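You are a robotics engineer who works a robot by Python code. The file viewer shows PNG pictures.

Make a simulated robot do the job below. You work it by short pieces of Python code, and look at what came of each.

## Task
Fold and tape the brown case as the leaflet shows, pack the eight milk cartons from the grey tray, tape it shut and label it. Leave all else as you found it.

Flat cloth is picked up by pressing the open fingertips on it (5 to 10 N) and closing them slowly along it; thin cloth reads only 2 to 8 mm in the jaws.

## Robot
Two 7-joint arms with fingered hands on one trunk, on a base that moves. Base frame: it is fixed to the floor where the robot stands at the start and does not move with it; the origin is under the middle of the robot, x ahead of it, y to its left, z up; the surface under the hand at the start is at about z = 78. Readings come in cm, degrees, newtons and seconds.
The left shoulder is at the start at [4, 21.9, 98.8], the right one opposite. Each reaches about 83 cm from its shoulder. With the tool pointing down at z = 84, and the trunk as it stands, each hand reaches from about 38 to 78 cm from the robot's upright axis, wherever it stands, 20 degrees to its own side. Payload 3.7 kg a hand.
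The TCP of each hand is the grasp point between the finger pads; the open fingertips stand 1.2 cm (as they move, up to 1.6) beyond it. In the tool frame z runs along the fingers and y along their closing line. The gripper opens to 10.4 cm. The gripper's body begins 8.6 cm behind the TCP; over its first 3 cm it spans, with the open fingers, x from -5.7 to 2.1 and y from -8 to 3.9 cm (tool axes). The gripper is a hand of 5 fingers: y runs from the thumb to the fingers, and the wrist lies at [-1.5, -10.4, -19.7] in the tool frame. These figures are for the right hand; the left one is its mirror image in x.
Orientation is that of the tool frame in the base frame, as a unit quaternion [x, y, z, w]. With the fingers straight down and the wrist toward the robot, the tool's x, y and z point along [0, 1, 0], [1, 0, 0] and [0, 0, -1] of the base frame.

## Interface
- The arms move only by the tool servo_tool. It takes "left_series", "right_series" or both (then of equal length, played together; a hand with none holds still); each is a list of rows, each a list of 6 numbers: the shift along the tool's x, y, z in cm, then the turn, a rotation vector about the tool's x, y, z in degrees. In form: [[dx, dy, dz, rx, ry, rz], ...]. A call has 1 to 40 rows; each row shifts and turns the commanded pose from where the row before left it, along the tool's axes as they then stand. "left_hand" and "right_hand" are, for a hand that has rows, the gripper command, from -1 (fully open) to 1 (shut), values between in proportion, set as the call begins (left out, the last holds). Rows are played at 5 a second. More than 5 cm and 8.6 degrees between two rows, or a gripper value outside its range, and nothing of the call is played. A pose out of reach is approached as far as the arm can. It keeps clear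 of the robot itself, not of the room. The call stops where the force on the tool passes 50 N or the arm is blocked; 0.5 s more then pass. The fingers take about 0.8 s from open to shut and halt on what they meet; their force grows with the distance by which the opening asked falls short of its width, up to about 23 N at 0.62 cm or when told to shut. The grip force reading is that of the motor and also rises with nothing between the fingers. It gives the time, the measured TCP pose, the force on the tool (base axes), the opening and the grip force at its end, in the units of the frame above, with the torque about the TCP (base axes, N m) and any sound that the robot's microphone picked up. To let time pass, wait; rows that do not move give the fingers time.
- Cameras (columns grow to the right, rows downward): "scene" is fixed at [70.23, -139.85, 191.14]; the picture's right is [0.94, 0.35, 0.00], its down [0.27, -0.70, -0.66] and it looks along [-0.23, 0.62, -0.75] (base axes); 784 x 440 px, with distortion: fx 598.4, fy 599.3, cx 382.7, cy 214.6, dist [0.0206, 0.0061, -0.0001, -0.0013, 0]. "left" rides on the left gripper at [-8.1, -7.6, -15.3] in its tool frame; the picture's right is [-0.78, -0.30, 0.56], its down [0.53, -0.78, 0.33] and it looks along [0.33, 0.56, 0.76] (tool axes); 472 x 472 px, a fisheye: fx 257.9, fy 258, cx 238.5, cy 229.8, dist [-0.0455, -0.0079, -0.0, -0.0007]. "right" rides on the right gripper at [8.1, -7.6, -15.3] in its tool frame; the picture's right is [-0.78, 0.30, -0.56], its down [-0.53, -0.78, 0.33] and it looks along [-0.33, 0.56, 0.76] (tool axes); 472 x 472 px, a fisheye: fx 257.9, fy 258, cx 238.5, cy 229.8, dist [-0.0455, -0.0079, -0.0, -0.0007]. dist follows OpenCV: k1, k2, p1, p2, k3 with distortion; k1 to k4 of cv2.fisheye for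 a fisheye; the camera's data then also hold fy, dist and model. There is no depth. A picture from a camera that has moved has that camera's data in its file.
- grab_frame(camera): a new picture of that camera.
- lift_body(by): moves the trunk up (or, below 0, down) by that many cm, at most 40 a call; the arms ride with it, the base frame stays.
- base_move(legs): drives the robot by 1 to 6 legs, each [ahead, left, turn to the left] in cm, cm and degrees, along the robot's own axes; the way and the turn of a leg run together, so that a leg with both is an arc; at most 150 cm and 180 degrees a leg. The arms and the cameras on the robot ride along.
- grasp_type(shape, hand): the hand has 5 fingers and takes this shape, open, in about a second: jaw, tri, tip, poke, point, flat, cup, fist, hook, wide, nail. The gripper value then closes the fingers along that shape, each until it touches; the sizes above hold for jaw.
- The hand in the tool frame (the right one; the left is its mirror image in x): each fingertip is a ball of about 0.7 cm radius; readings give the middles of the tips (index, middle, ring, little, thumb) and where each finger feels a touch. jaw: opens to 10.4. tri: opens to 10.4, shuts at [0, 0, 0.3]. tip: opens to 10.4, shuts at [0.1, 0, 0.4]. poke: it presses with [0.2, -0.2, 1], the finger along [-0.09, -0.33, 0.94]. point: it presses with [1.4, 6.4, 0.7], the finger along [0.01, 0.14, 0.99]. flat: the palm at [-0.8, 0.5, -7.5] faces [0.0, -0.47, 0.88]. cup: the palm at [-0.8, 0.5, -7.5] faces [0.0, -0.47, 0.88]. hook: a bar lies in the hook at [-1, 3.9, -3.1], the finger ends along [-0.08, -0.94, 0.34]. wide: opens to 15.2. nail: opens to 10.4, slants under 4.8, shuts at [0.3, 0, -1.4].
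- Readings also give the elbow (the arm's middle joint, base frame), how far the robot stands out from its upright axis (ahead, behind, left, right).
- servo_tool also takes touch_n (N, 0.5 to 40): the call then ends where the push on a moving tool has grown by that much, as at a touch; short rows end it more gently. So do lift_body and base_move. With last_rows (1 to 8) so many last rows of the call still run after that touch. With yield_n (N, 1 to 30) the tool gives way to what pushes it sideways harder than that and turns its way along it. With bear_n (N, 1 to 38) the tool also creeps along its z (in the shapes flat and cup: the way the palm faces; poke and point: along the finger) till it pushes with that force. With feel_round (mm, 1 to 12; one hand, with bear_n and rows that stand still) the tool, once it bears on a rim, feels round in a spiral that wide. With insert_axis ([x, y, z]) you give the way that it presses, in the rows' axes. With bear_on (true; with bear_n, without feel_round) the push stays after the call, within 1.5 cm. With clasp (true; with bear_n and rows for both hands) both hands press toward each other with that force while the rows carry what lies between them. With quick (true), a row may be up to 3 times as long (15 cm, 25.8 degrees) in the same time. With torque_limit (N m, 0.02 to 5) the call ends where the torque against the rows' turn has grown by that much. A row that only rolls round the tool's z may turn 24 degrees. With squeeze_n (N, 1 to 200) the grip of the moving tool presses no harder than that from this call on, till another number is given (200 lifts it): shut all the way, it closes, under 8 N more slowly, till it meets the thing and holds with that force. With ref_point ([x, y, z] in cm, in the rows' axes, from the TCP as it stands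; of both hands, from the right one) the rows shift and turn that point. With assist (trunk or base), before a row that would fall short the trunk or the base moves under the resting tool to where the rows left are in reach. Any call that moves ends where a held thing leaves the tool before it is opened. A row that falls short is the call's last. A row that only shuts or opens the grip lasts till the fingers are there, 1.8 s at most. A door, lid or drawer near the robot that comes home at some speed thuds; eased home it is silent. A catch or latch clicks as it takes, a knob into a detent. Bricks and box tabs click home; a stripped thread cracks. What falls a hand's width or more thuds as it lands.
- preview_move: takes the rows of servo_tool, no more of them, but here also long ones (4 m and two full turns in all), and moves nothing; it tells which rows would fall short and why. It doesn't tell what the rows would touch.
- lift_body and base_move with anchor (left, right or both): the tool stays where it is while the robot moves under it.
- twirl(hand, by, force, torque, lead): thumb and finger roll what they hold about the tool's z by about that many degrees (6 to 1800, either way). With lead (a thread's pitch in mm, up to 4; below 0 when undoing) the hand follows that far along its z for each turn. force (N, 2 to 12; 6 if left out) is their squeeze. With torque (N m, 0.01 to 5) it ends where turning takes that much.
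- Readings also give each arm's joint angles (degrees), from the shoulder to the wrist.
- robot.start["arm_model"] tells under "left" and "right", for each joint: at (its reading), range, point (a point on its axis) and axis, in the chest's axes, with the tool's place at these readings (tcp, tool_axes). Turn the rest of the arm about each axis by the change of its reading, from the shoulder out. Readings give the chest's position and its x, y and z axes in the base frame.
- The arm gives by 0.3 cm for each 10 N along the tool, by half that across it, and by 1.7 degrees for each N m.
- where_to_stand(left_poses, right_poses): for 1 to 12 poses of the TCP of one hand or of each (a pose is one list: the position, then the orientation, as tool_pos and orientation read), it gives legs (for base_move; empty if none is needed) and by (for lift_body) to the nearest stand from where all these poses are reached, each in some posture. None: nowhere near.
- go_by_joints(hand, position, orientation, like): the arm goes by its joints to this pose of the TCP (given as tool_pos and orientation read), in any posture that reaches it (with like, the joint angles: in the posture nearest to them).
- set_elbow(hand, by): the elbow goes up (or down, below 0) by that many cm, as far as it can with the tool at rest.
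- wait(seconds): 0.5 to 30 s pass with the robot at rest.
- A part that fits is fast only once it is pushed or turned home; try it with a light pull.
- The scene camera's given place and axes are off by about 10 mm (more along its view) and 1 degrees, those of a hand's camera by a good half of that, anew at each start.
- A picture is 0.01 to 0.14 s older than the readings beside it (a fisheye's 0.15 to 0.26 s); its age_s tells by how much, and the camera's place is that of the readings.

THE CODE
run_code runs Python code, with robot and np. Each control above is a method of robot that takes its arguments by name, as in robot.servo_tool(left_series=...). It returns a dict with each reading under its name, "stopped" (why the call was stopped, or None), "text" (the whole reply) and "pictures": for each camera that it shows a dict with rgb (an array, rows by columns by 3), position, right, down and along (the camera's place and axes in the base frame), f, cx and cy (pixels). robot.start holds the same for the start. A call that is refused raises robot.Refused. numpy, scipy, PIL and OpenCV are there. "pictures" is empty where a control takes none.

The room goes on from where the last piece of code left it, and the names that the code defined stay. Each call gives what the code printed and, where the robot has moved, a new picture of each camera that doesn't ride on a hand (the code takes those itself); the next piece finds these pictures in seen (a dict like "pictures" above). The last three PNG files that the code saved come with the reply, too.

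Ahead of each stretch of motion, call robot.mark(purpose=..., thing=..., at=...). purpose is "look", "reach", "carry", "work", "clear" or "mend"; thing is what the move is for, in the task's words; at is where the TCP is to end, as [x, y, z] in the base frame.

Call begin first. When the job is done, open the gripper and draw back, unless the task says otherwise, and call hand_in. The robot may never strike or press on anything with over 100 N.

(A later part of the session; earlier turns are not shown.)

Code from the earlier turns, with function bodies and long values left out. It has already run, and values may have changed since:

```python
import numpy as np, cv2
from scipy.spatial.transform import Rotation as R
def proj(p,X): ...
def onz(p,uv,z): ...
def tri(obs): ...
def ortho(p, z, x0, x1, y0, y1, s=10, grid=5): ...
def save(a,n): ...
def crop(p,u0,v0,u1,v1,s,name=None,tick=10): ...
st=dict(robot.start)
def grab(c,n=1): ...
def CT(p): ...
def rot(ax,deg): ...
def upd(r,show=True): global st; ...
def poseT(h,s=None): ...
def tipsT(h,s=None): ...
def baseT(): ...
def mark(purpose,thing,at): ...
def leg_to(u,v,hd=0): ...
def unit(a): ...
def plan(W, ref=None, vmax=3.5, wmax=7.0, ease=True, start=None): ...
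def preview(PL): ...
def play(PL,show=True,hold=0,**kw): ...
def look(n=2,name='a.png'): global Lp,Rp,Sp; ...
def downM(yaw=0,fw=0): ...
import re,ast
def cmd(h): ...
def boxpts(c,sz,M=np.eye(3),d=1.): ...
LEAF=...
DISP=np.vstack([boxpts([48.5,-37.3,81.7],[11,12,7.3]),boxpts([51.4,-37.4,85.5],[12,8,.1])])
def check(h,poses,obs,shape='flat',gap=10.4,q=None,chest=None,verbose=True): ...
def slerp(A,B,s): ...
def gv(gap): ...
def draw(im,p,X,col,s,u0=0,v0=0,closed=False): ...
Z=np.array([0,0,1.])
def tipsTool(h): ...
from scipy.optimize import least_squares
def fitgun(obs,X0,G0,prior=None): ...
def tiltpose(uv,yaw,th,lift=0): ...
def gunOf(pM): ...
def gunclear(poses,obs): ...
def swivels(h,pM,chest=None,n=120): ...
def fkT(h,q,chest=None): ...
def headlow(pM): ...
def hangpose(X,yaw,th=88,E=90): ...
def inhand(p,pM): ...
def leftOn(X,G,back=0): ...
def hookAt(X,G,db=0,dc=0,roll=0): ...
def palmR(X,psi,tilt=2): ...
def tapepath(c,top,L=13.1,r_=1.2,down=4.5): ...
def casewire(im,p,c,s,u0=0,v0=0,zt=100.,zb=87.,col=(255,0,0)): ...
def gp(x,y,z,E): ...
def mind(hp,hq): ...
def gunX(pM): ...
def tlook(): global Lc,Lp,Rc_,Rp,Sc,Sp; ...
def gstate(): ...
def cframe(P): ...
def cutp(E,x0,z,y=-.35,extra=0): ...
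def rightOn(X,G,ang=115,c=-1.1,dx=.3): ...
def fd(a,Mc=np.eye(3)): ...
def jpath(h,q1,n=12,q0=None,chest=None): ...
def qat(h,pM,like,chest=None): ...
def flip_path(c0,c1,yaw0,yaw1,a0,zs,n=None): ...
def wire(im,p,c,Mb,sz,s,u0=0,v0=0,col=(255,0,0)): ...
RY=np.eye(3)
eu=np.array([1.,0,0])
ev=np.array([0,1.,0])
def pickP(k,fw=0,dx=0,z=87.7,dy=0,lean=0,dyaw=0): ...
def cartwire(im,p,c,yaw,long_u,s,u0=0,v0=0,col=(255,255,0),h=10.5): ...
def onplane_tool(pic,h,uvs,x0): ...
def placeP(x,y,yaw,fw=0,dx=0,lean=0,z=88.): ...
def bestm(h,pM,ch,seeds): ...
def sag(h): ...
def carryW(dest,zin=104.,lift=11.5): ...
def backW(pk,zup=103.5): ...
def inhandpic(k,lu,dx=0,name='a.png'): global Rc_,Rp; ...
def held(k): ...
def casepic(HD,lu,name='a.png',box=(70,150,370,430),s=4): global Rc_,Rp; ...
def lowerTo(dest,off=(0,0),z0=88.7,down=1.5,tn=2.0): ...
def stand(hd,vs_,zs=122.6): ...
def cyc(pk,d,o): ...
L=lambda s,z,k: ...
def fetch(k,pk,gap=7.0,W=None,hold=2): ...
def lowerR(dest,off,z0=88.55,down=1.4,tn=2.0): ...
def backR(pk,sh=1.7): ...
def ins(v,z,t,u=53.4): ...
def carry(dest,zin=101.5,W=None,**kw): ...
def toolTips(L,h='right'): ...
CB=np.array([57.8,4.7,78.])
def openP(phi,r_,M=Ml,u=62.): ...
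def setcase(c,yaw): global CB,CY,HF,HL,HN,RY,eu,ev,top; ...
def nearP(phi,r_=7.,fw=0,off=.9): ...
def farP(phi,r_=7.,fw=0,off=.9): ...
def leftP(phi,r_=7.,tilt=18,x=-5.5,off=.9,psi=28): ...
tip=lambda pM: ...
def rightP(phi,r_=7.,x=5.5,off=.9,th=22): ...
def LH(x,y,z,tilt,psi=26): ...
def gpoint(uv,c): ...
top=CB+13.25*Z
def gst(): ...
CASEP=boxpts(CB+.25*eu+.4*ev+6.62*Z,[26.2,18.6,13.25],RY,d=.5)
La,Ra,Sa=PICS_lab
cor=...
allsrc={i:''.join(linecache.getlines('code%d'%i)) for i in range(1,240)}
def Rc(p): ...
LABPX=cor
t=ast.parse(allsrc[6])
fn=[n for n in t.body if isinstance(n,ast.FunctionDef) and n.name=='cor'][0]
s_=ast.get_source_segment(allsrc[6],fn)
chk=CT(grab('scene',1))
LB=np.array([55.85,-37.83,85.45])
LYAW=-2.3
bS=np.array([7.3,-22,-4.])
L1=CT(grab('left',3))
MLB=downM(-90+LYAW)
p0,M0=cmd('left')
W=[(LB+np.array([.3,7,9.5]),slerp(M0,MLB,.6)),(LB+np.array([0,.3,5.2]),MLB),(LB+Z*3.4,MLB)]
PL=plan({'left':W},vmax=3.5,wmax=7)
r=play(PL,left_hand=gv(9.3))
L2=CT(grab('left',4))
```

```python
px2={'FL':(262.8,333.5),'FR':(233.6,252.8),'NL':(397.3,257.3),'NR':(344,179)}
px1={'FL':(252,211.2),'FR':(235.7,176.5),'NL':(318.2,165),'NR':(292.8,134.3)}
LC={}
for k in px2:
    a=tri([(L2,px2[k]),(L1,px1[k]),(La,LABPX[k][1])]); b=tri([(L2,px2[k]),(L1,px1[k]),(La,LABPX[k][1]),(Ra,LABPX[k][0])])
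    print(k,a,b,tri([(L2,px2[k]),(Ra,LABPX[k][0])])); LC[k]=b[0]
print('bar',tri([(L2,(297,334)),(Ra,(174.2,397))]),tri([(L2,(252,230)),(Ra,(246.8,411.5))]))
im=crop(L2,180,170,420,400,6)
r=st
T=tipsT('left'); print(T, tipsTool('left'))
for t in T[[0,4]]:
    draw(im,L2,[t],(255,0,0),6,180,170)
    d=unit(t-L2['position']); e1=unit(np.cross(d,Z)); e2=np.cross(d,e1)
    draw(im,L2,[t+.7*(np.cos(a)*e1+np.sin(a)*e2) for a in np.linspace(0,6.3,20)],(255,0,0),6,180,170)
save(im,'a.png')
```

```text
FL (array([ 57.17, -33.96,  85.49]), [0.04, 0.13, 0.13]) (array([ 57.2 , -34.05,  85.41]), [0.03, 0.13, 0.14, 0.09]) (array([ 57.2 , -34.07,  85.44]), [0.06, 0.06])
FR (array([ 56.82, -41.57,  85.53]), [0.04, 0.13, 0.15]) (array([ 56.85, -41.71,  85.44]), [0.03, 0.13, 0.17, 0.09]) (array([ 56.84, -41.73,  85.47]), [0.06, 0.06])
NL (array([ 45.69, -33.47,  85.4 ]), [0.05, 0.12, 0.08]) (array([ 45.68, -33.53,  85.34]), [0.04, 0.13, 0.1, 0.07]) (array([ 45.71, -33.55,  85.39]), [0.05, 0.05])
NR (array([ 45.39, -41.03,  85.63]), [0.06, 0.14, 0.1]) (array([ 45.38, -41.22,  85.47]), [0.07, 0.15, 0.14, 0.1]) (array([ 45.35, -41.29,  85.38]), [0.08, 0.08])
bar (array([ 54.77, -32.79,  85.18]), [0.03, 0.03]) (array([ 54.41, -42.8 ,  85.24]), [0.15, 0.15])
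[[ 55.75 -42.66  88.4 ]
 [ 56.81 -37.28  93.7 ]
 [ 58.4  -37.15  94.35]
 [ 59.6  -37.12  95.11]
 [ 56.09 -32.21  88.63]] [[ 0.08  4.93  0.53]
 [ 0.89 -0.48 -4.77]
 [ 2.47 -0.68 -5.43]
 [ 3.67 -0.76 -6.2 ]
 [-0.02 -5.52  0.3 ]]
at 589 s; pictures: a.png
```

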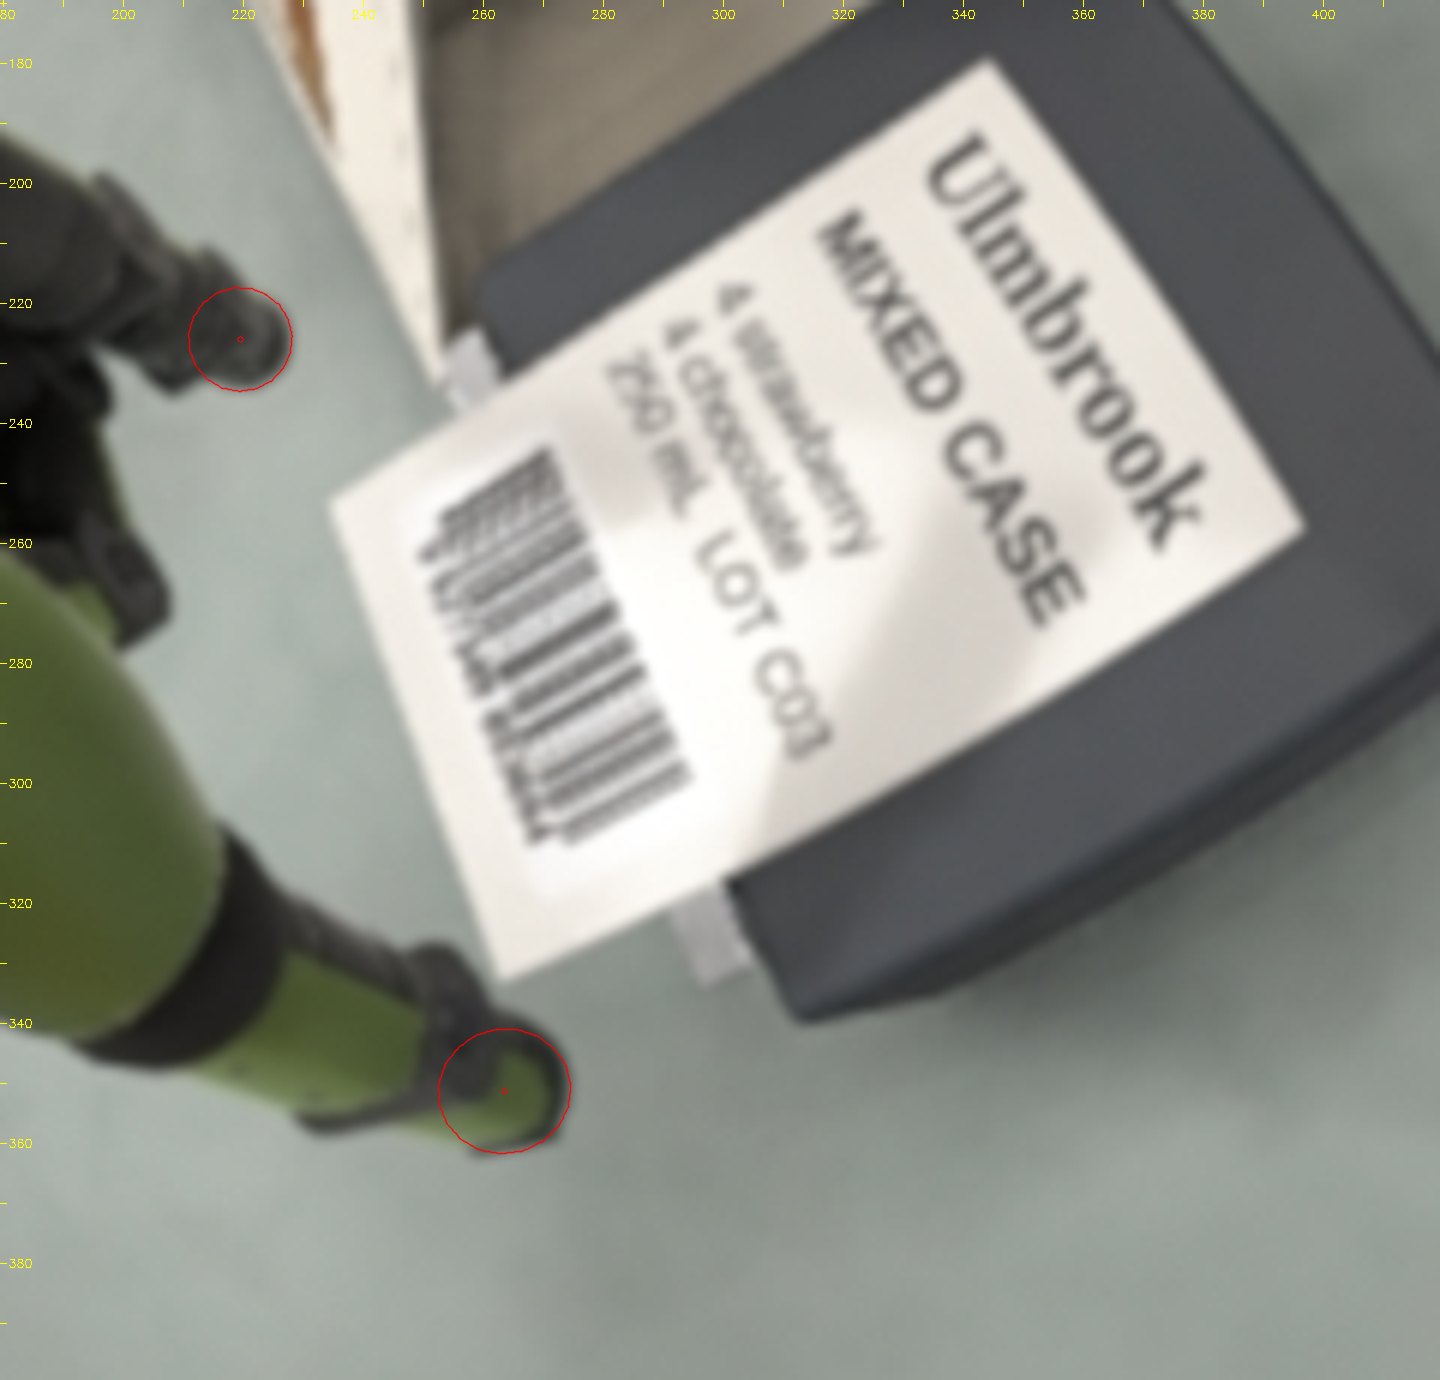

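```python
p0,M0=cmd('left'); print(p0)
PG=np.array([55.83,-38.2,85.68])
PL={'left':[(np.array([PG[0],PG[1]+dv,PG[2]+dz]),MLB) for dv,dz in((.1,2.5),(0,1.5),(0,.7),(0,.2),(0,0))]}
r=play(PL,touch_n=4)
print(tipsTool('left'),tipsT('left'))
L3=CT(grab('left',3)); crop(L3,180,150,420,400,6,'a.png')
```

```text
[ 55.84 -37.83  88.9 ]
t 590.7 stopped: None
  left p [ 55.87 -38.3   85.71] y [-0.04 -1.    0.  ] z [-0. -0. -1.] F [-1.1  0.3 -0.8] T [-0.02 -0.04  0.01] gap 9.55 gf 0.1 q [ 59   0 -70  57  78 -60 -43] el [ 40.  -4. 107.]
  right p [ 57.22 -71.44 113.02] y [ 0.83 -0.26  0.5 ] z [ 0.47 -0.15 -0.87] F [0.28 0.12 0.2 ] T [-0.01 -0.01 -0.02] gap 14.56 gf 0.0 q [ 78  88 -74 114  38 -47  60] el [ 11. -76. 123.]
  | left joints allow a turn about the tool's z of: [30.0, -110.0]
  | stops so far: 1
[[ 0.08  4.93  0.53]
 [ 0.89 -0.48 -4.77]
 [ 2.47 -0.68 -5.43]
 [ 3.67 -0.76 -6.2 ]
 [-0.02 -5.52  0.3 ]] [[ 55.74 -43.23  85.18]
 [ 56.79 -37.85  90.48]
 [ 58.38 -37.72  91.13]
 [ 59.59 -37.69  91.89]
 [ 56.07 -32.78  85.41]]
at 591 s; pictures: scene, a.png
```

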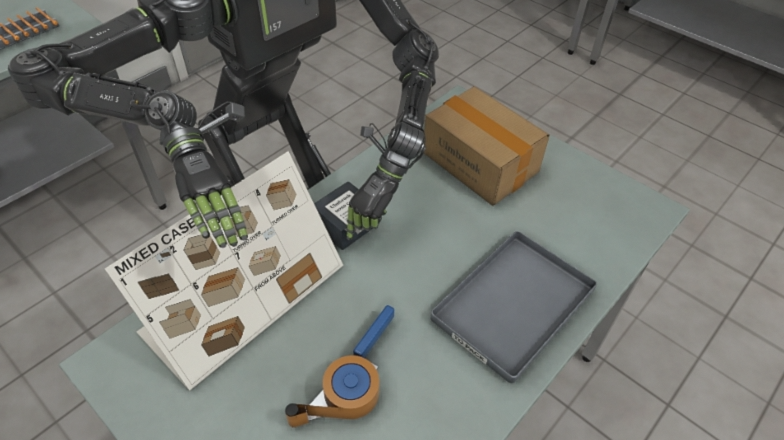

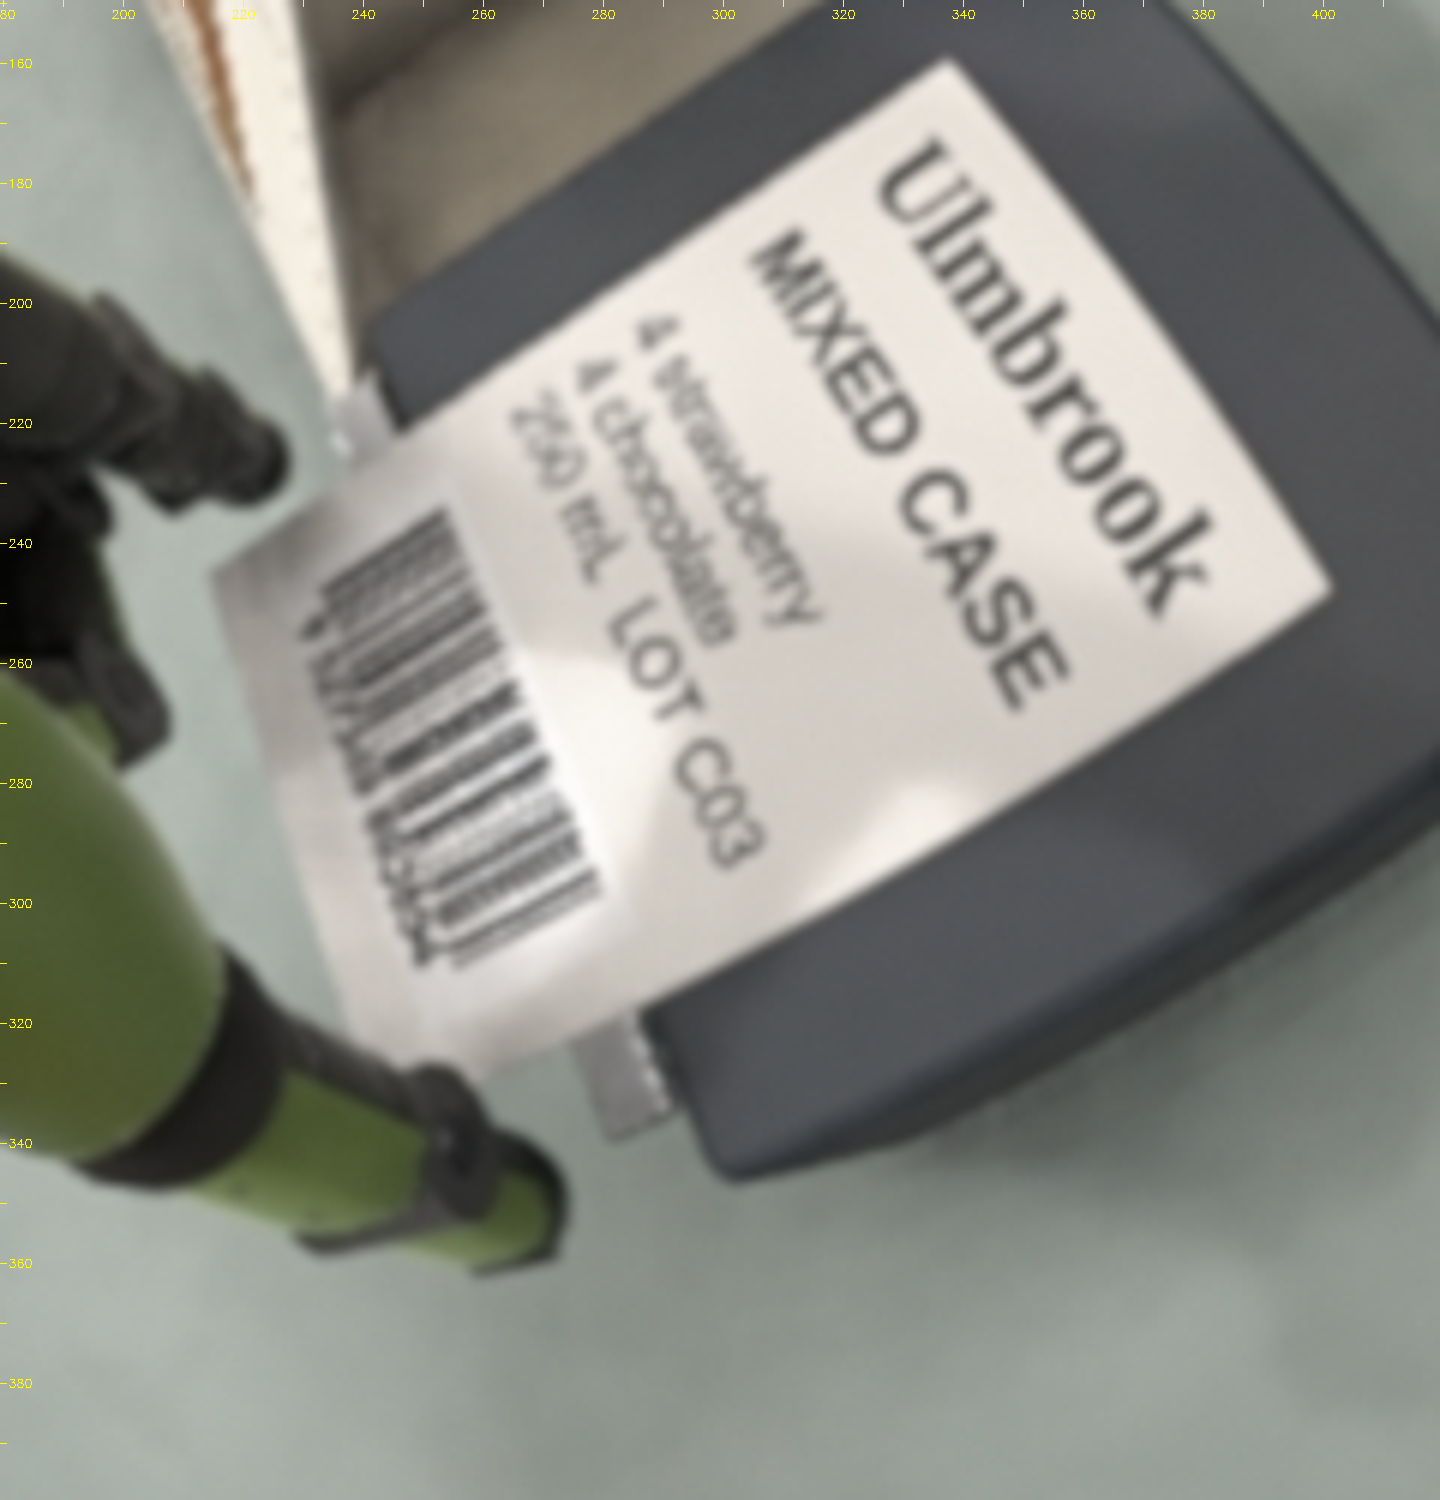

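```python
mark('reach','label',PG)
r=upd(robot.servo_tool(left_series=[[0.]*6]*4,left_hand=gv(6.8),squeeze_n=5))
print(tipsTool('left'),tipsT('left'))
L4=CT(grab('left',3)); crop(L4,180,150,420,400,6,'a.png')
```

```text
t 592.2 stopped: None
  left p [ 55.81 -38.22  85.62] y [-0.04 -1.    0.  ] z [-0. -0. -1.] F [0.32 0.79 0.3 ] T [ 0.04 -0.01  0.02] gap 7.21 gf 4.7 q [ 59   0 -70  57  78 -60 -43] el [ 40.  -4. 108.]
  right p [ 57.21 -71.45 113.02] y [ 0.83 -0.26  0.5 ] z [ 0.47 -0.15 -0.87] F [-0.08 -0.58  0.3 ] T [ 0.   -0.01  0.01] gap 14.56 gf 0.0 q [ 78  88 -74 114  38 -47  60] el [ 11. -76. 123.]
  | left_mean force: [0.26, -0.03, -0.02]
  | left_touch: [[-0.16, 3.8, -0.22], -, -, -, [-0.06, -3.83, -0.21]]
  | right_mean force: [0.21, 0.04, 0.06]
  | left joints allow a turn about the tool's z of: [30.0, -110.0]
  | stops so far: 1
[[ 0.07  4.24  0.42]
 [ 0.93 -0.23 -5.55]
 [ 2.52 -0.69 -6.17]
 [ 3.65 -0.78 -6.77]
 [-0.06 -4.3   0.34]] [[ 55.71 -42.46  85.2 ]
 [ 56.77 -38.03  91.17]
 [ 58.38 -37.63  91.78]
 [ 59.52 -37.59  92.38]
 [ 55.93 -33.92  85.28]]
at 592 s; pictures: scene, a.png
```

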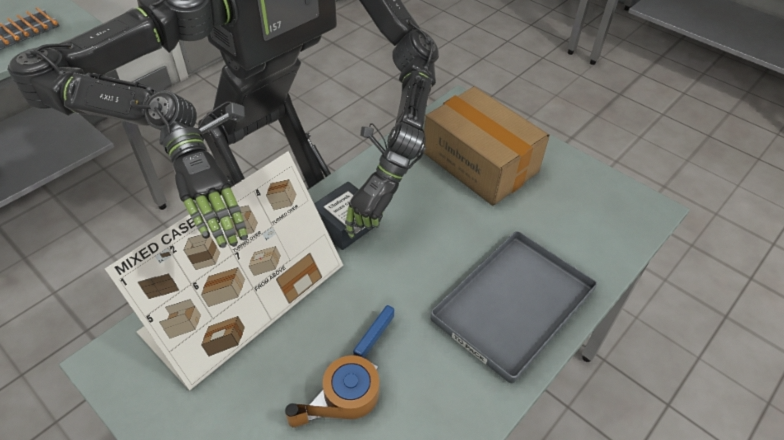

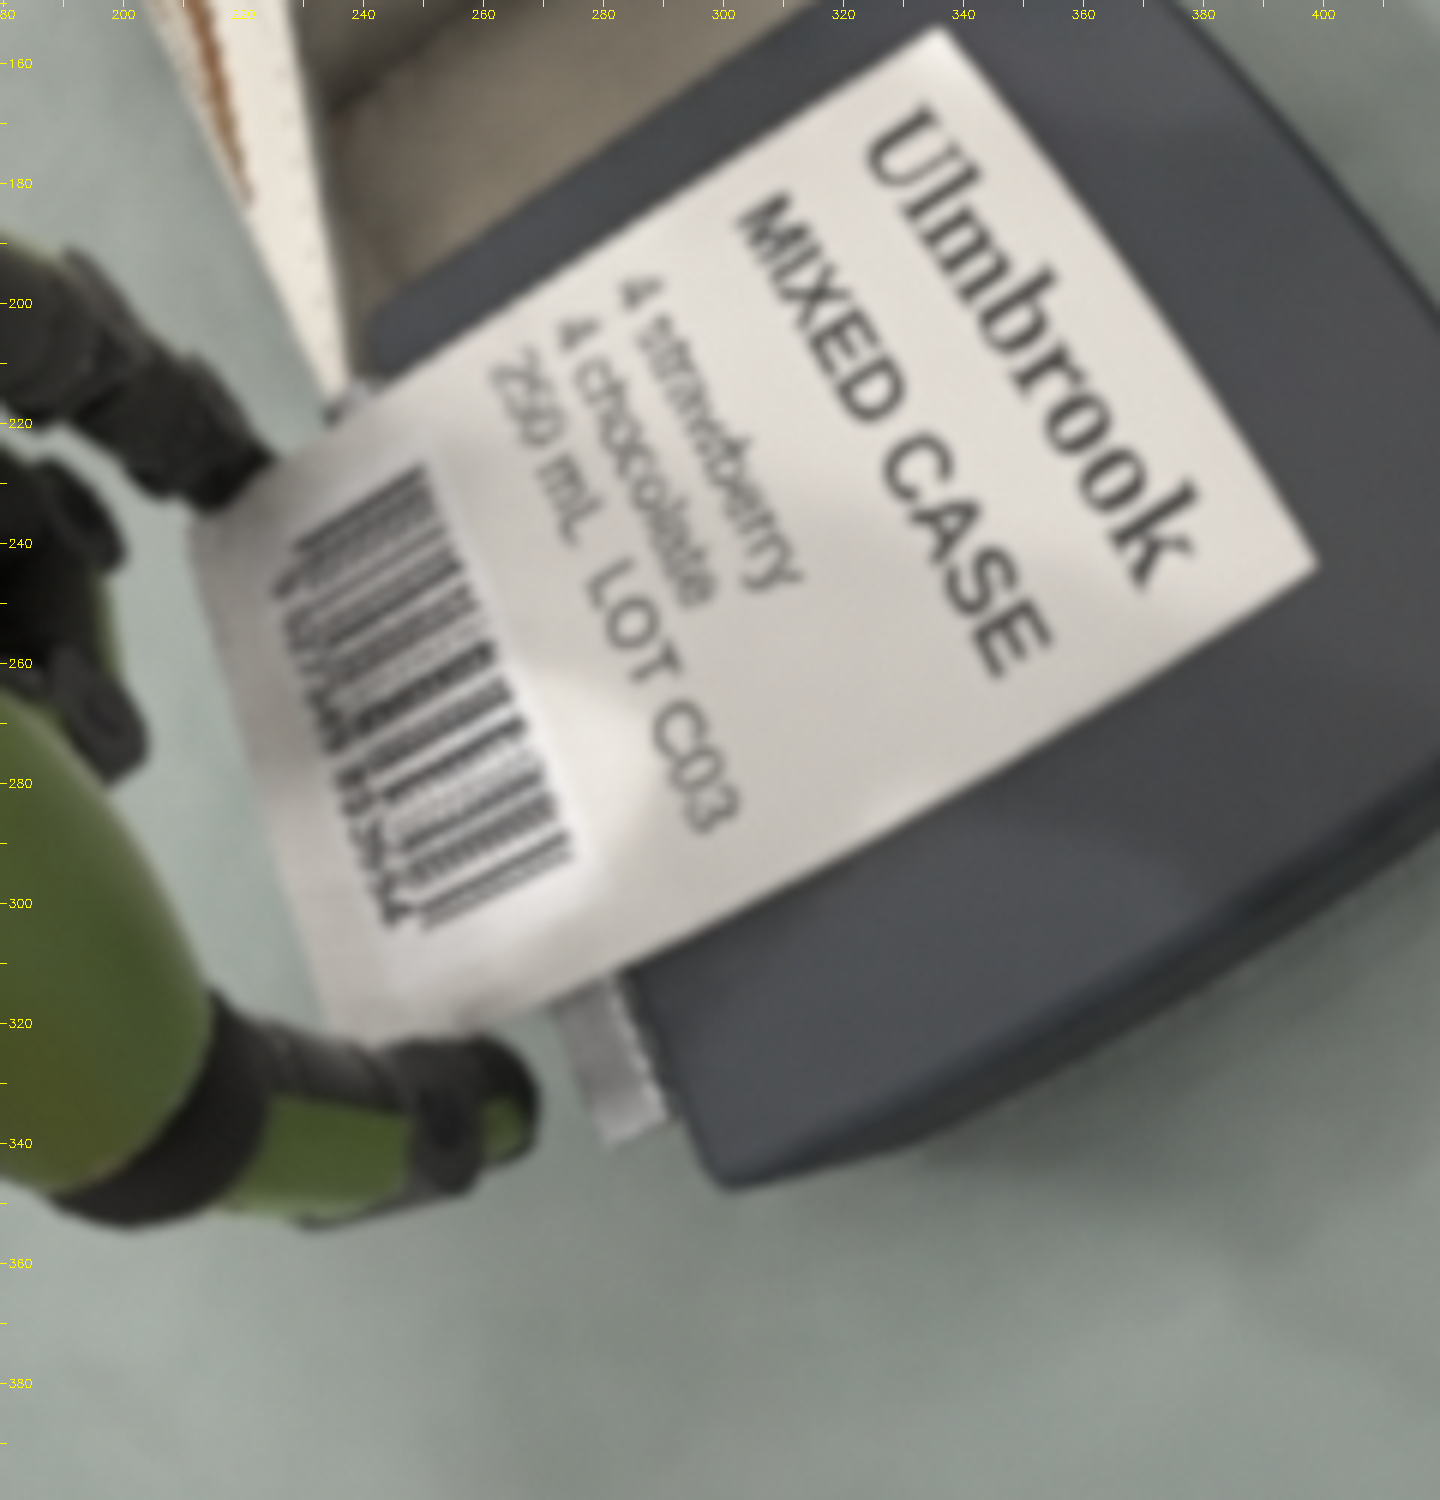

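```python
p0,M0=cmd('left')
W=[(p0+[.8,0,.8],M0),(p0+[2.2,.3,3.5],M0),(p0+[3.2,2.5,7.5],M0)]
PL=plan({'left':W},vmax=1.5,wmax=5)
mark('carry','label',top+4.45*eu-4.6*ev+Z*1)
r=play(PL)
L5=CT(grab('left',3)); crop(L5,160,110,440,400,5,'a.png')
```

```text
t 594.2 stopped: None
  left p [ 58.98 -35.73  93.15] y [-0.04 -1.    0.  ] z [-0. -0. -1.] F [-1.04 -0.87  0.5 ] T [-0.04  0.02 -0.03] gap 7.2 gf 4.7 q [ 68   3 -69  59  86 -65 -42] el [ 42.  -2. 112.]
  right p [ 57.22 -71.45 113.01] y [ 0.83 -0.26  0.5 ] z [ 0.47 -0.15 -0.87] F [ 0.22 -0.78  0.6 ] T [-0.02 -0.01  0.04] gap 14.56 gf 0.0 q [ 78  89 -74 114  38 -47  60] el [ 10. -76. 123.]
  | left_touch: [[-0.13, 3.74, -0.24], -, -, -, [-0.09, -3.82, -0.19]]
  | left joints allow a turn about the tool's z of: [30.0, -140.0]
  | stops so far: 1
at 594 s; pictures: scene, a.png
```

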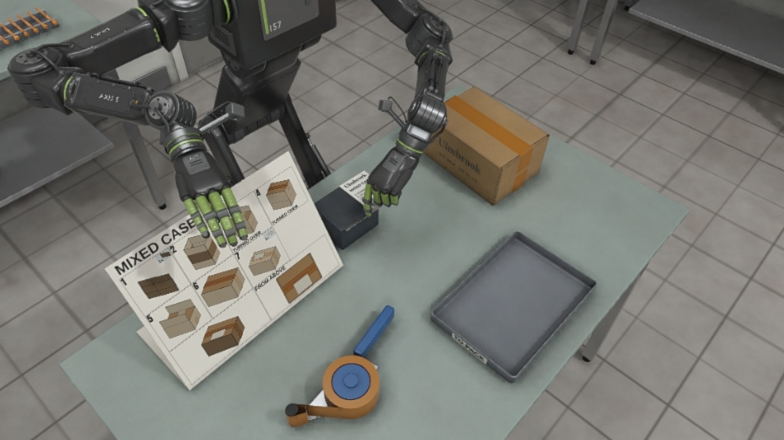

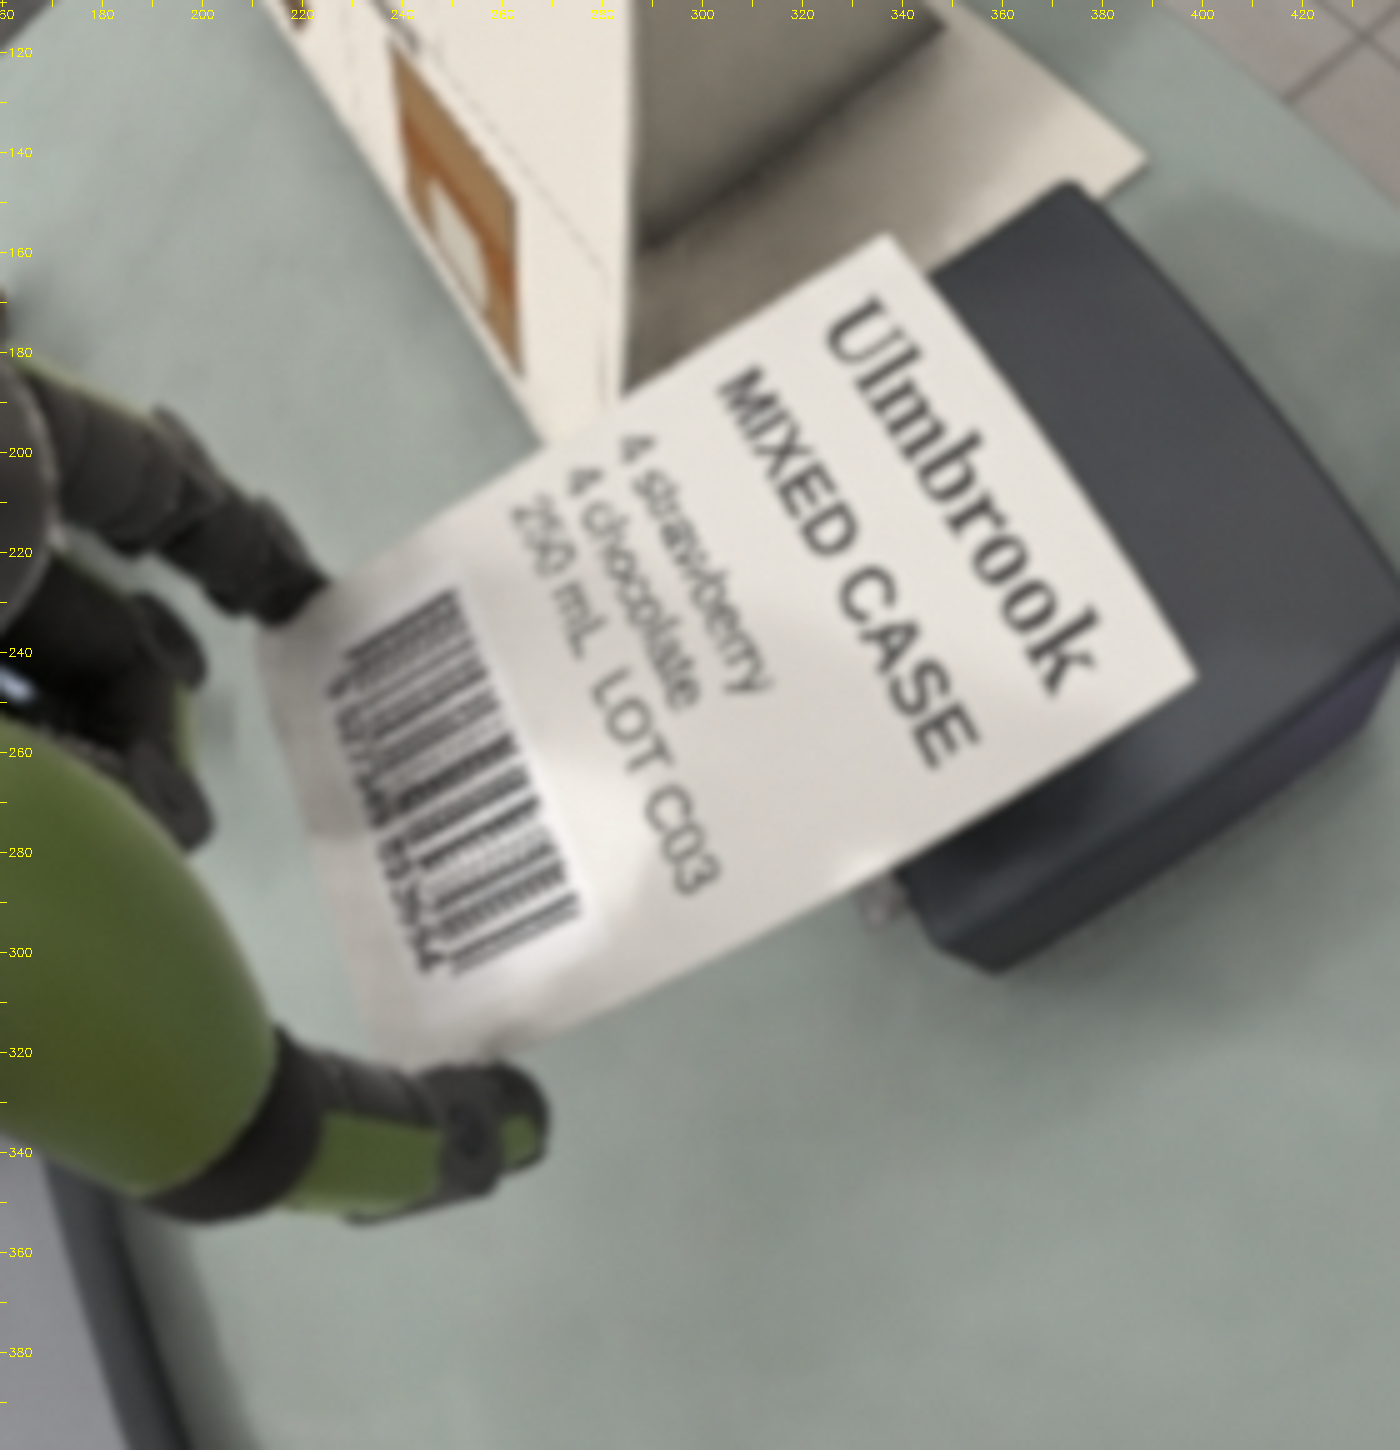

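```python
LL,LW=11.5,7.67
LK={'FL':(LL/2,LW/2,0),'FR':(LL/2,-LW/2,0),'NL':(-LL/2,LW/2,0),'NR':(-LL/2,-LW/2,0)}
def fitlabel(pic,px,pM,wt=15):
    p,M=pM; Q0=M@np.diag([1,-1,-1.]); X0=p+M@np.array([-4.5,0,-.22])
    def res(x):
        Q=Q0@R.from_rotvec(x[3:]).as_matrix(); X=X0+x[:3]; r=[]
        for k,uv in px.items(): r+=list(proj(pic,X+Q@np.array(LK[k]))[0]-np.array(uv))
        for t in ((-.1,3.8,-.23),(-.1,-3.8,-.2)): r.append(wt*(p+M@np.array(t)-X)@Q[:,2])
        return np.array(r)
    s=least_squares(res,np.zeros(6)); return X0+s.x[:3],Q0@R.from_rotvec(s.x[3:]).as_matrix(),s.fun.round(1)
pM=poseT('left')
XL,QL,r_=fitlabel(L5,{'FR':(210.3,237),'NR':(336.5,155.8),'NL':(399,245.2)},pM)
LOFF=(QL.T@(pM[0]-XL),QL.T@pM[1]); print(XL,QL,r_,LOFF)
def toolL(X,Q): return X+Q@LOFF[0],Q@LOFF[1]
LT=top-4.6*ev; LT[2]=91.2
tilt=6.
Qt=RY@rot([0,1,0],-tilt); print(Qt[:,0])
Xt=LT+Z*(LL/2*np.sin(np.radians(tilt))+.05)
PT=toolL(Xt,Qt); print(PT,[PT[0]+PT[1]@np.array(t) for t in((.07,4.24,.42),(-.06,-4.3,.34))])
p0,M0=cmd('left')
W=[(p0+[1.2,8,3.8],slerp(M0,PT[1],.2)),(PT[0]+[-.8,-10,5.5],slerp(M0,PT[1],.7)),(PT[0]+[0,-1,3.6],PT[1]),(PT[0]+Z*2.2,PT[1])]
PL=plan({'left':W},vmax=3.5,wmax=6)
CASEP=boxpts(CB+6.6*Z,(26.2,18.5,13.2),RY)
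check('left',PL['left'],{'case':CASEP,'disp':DISP},'jaw',7.5)
for p,M in PL['left']:
    Q=M@LOFF[1].T; X=p-Q@LOFF[0]; C=np.array([X+Q@np.array(v) for v in LK.values()]); print(p.round(1),'low %.1f maxv %.1f'%(C[:,2].min(),C[:,1].max()))
preview(PL)
```

```text
[ 54.43 -35.57  93.21] [[ 1.    0.07 -0.03]
 [-0.07  1.   -0.  ]
 [ 0.03  0.    1.  ]] [-1.5  0.2  0.8 -0.4  0.2 -0.1  0.8  0. ] (array([ 4.54,  0.17, -0.19]), array([[ 1.  ,  0.03, -0.03],
       [ 0.03, -1.  , -0.  ],
       [-0.03,  0.  , -1.  ]]))
[ 0.99 -0.1   0.1 ]
(array([62.4 , -1.53, 92.14]), array([[ 0.99, -0.07,  0.07],
       [-0.07, -1.  , -0.01],
       [ 0.07,  0.01, -1.  ]])) [array([62.18, -5.77, 91.75]), array([62.68,  2.76, 91.77])]
left n 12 ik err 0.0 margin 28 q [ 62  44 -57  71 102 -79 -74] el [ 36.  19. 113.] {'hand-case': (2.0, 11)}
[ 59.3 -34.2  94.1] low 94.0 maxv -29.9
[ 59.7 -31.6  95.7] low 95.5 maxv -27.2
[ 60.2 -28.4  96.9] low 96.6 maxv -24.0
[ 60.5 -25.   97.2] low 96.8 maxv -20.5
[ 60.8 -21.5  97.4] low 97.0 maxv -17.0
[ 61.1 -18.1  97.5] low 97.0 maxv -13.5
[ 61.3 -14.6  97.6] low 97.0 maxv -10.1
[ 61.6 -11.2  97.6] low 97.0 maxv -6.6
[62.  -7.8 97.3] low 96.5 maxv -3.1
[62.3 -4.4 96.5] low 95.7 maxv 0.3
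[62.4 -2.1 95.4] low 94.5 maxv 2.6
[62.4 -1.5 94.3] low 93.5 maxv 3.2
every row is in reach
left fingertips at the last pose, as now bent (base frame): [[55.1, -29.2, 93.9], [57.5, -25.5, 100.0], [59.0, -25.9, 100.8], [60.1, -26.4, 101.4], [58.9, -21.7, 94.0]]
at 594 s; pictures: scene
```

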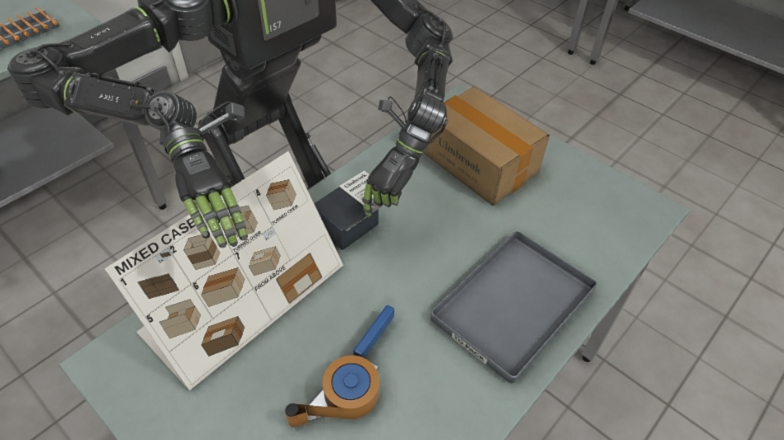

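```python
mark('carry','label',PT[0])
r=play(PL)
L6=CT(grab('left',4)); crop(L6,130,70,472,420,4,'a.png')
```

```text
t 597.1 stopped: None
  left p [62.5  -1.55 94.57] y [-0.07 -1.    0.  ] z [ 0.07 -0.01 -1.  ] F [ 0.26 -0.87 -0.3 ] T [-0.01 -0.    0.01] gap 7.16 gf 5.4 q [ 62  44 -56  71 101 -79 -74] el [ 35.  19. 113.]
  right p [ 57.23 -71.41 113.02] y [ 0.83 -0.26  0.5 ] z [ 0.47 -0.15 -0.87] F [-0.2 -0.3 -0.5] T [0.02 0.03 0.  ] gap 14.56 gf 0.0 q [ 78  89 -74 114  38 -47  60] el [ 10. -76. 123.]
  | left_touch: [[-0.15, 3.88, -0.27], -, -, -, [-0.1, -3.75, -0.18]]
  | left joints allow a turn about the tool's z of: [100.0, -220.0]
  | stops so far: 1
at 597 s; pictures: scene, a.png
```

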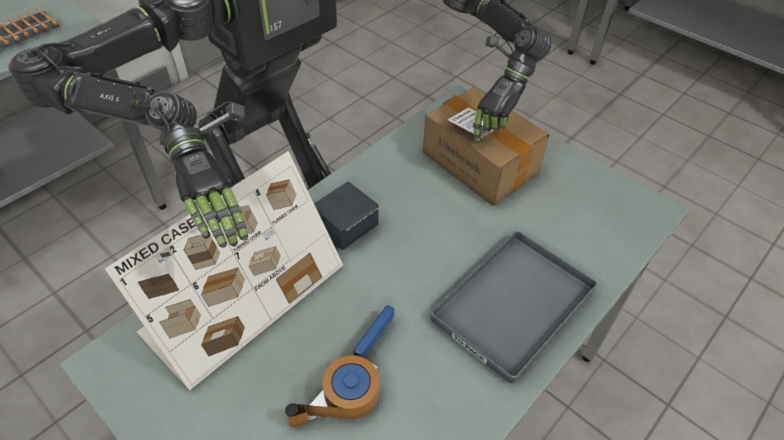

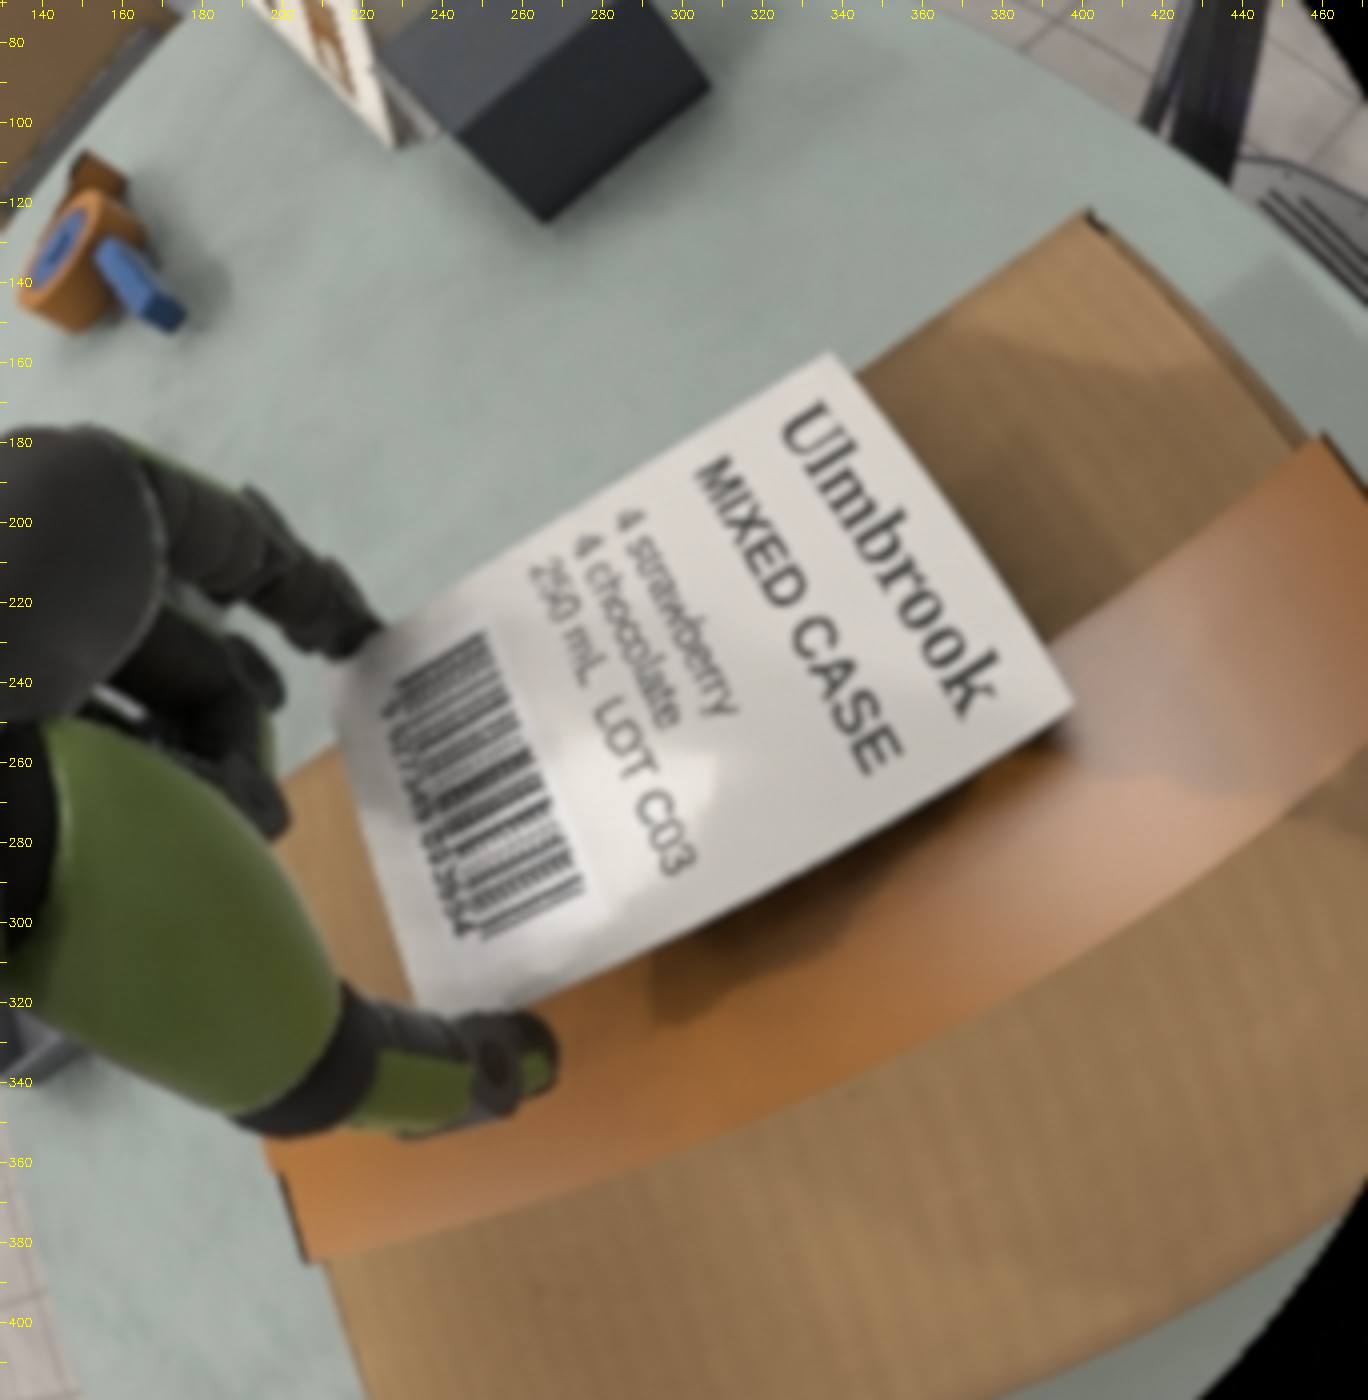

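```python
pM=poseT('left')
XL,QL,r_=fitlabel(L6,{'FR':(210.5,238),'NR':(336.2,157),'NL':(398,245.8)},pM)
LOFF=(QL.T@(pM[0]-XL),QL.T@pM[1]); print((XL-top)@RY,RY.T@QL,r_)
for nm,uv in [('near right',[(402,121),(345,162.5),(212,256),(199,266)]),('tapeR',[(459,178),(392,230)]),('tapeL',[(470,256),(380,318),(205,385)]),('near edge',[(402,124),(455,181)]),('far',[(211,386),(221,418)])]:
    print(nm,((onz(L6,uv,91.2)-top)@RY)[:,:2].round(2).tolist())
o=ortho(L6,91.2,42,76,-10,17,30,5)
C=np.array([XL+QL@np.array(LK[k]) for k in('FL','FR','NR','NL')]); cv2.polylines(o,[np.c_[(17-C[:,1])*30,(76-C[:,0])*30].astype(np.int32)],True,(0,0,255),1)
C=np.array([top+RY@np.array([a*13.1,b*9.25,0]) for a,b in((1,1),(1,-1),(-1,-1),(-1,1))]); cv2.polylines(o,[np.c_[(17-C[:,1])*30,(76-C[:,0])*30].astype(np.int32)],True,(0,255,0),1)
save(o,'a.png')
```

```text
[-0.03 -4.63  2.81] [[ 0.99 -0.   -0.12]
 [ 0.    1.   -0.01]
 [ 0.12  0.01  0.99]] [-2.9 -0.2  0.8 -0.5  1.  -0.1  1.7  0. ]
near right [[-12.58, -9.22], [-6.13, -9.22], [8.47, -9.32], [10.35, -9.24]]
tapeR [[-12.9, -2.48], [-6.11, -2.54]]
tapeL [[-10.14, 2.26], [-2.65, 2.13], [13.49, 2.08]]
near edge [[-12.35, -8.99], [-12.43, -2.51]]
far [[12.77, 2.31], [12.79, 5.66]]
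at 597 s; pictures: a.png
```

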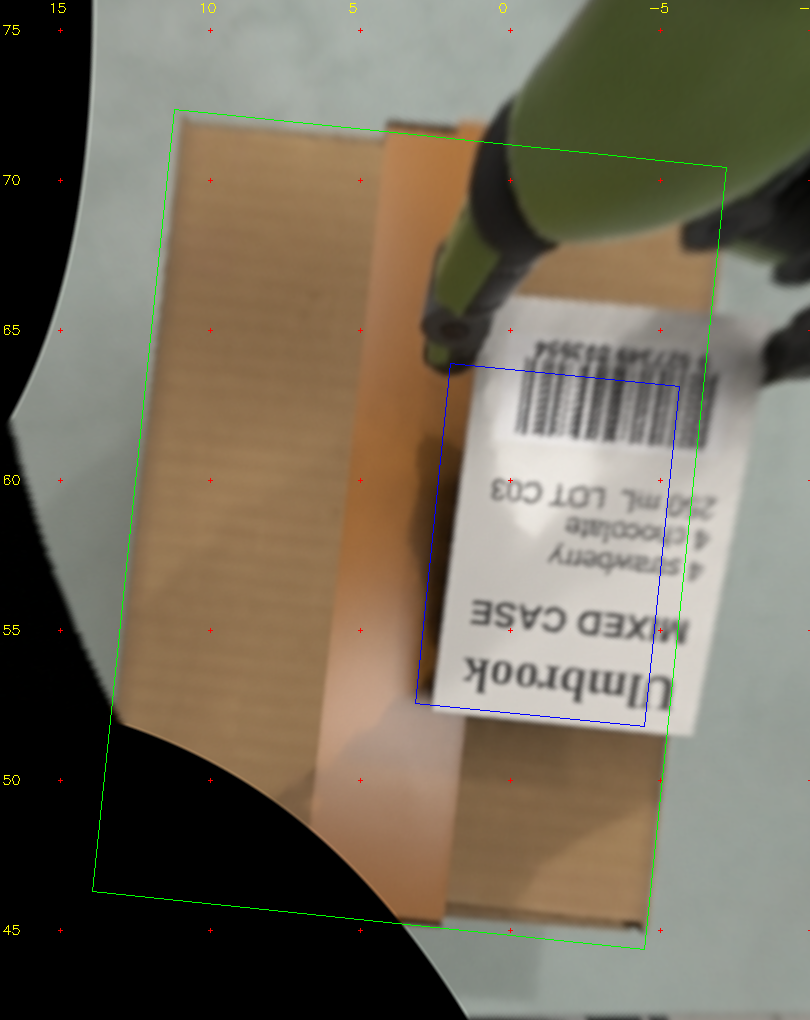

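```python
p0,M0=cmd('left'); print(p0)
pe=p0+.12*eu; pe[2]=92.1
PL={'left':[(p0+(pe-p0)*s,M0) for s in (.3,.58,.78,.9,1.)]}
r=play(PL,touch_n=2.5)
print(tipsT('left'))
L7=CT(grab('left',3)); crop(L7,130,70,472,420,4,'a.png')
```

```text
[62.38 -1.53 94.29]
t 598.9 stopped: stopped in row 5 (left hand): the force on the tool changed by as much as was asked; the commanded pose now lies on the row's line, as far along as the tool got
  left p [62.47 -1.66 92.4 ] y [-0.07 -1.    0.  ] z [ 0.07 -0.01 -1.  ] F [ 0.15 -0.37  0.2 ] T [-0.03 -0.01 -0.01] gap 6.72 gf 5.4 q [ 61  43 -58  69 102 -77 -76] el [ 35.  19. 112.]
  right p [ 57.23 -71.41 113.01] y [ 0.83 -0.26  0.5 ] z [ 0.47 -0.15 -0.87] F [-0.05 -0.13  0.4 ] T [-0.01  0.02  0.02] gap 14.56 gf 0.0 q [ 78  89 -74 114  38 -47  60] el [ 10. -76. 123.]
  | left_touch: [[-0.17, 3.93, -0.36], -, -, -, [0.06, -3.65, -0.27]]
  | left joints allow a turn about the tool's z of: [100.0, -230.0]
  | stops so far: 1
  | stopped in row 5 (left hand): the force on the tool changed by as much as was asked; the commanded pose now lies on the row's line, as far along as the tool got
[[62.16 -5.74 91.96]
 [62.98 -1.42 98.1 ]
 [64.51 -1.19 99.01]
 [65.75 -1.2  99.49]
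 [62.94  2.57 92.04]]
at 599 s; pictures: scene, a.png
```

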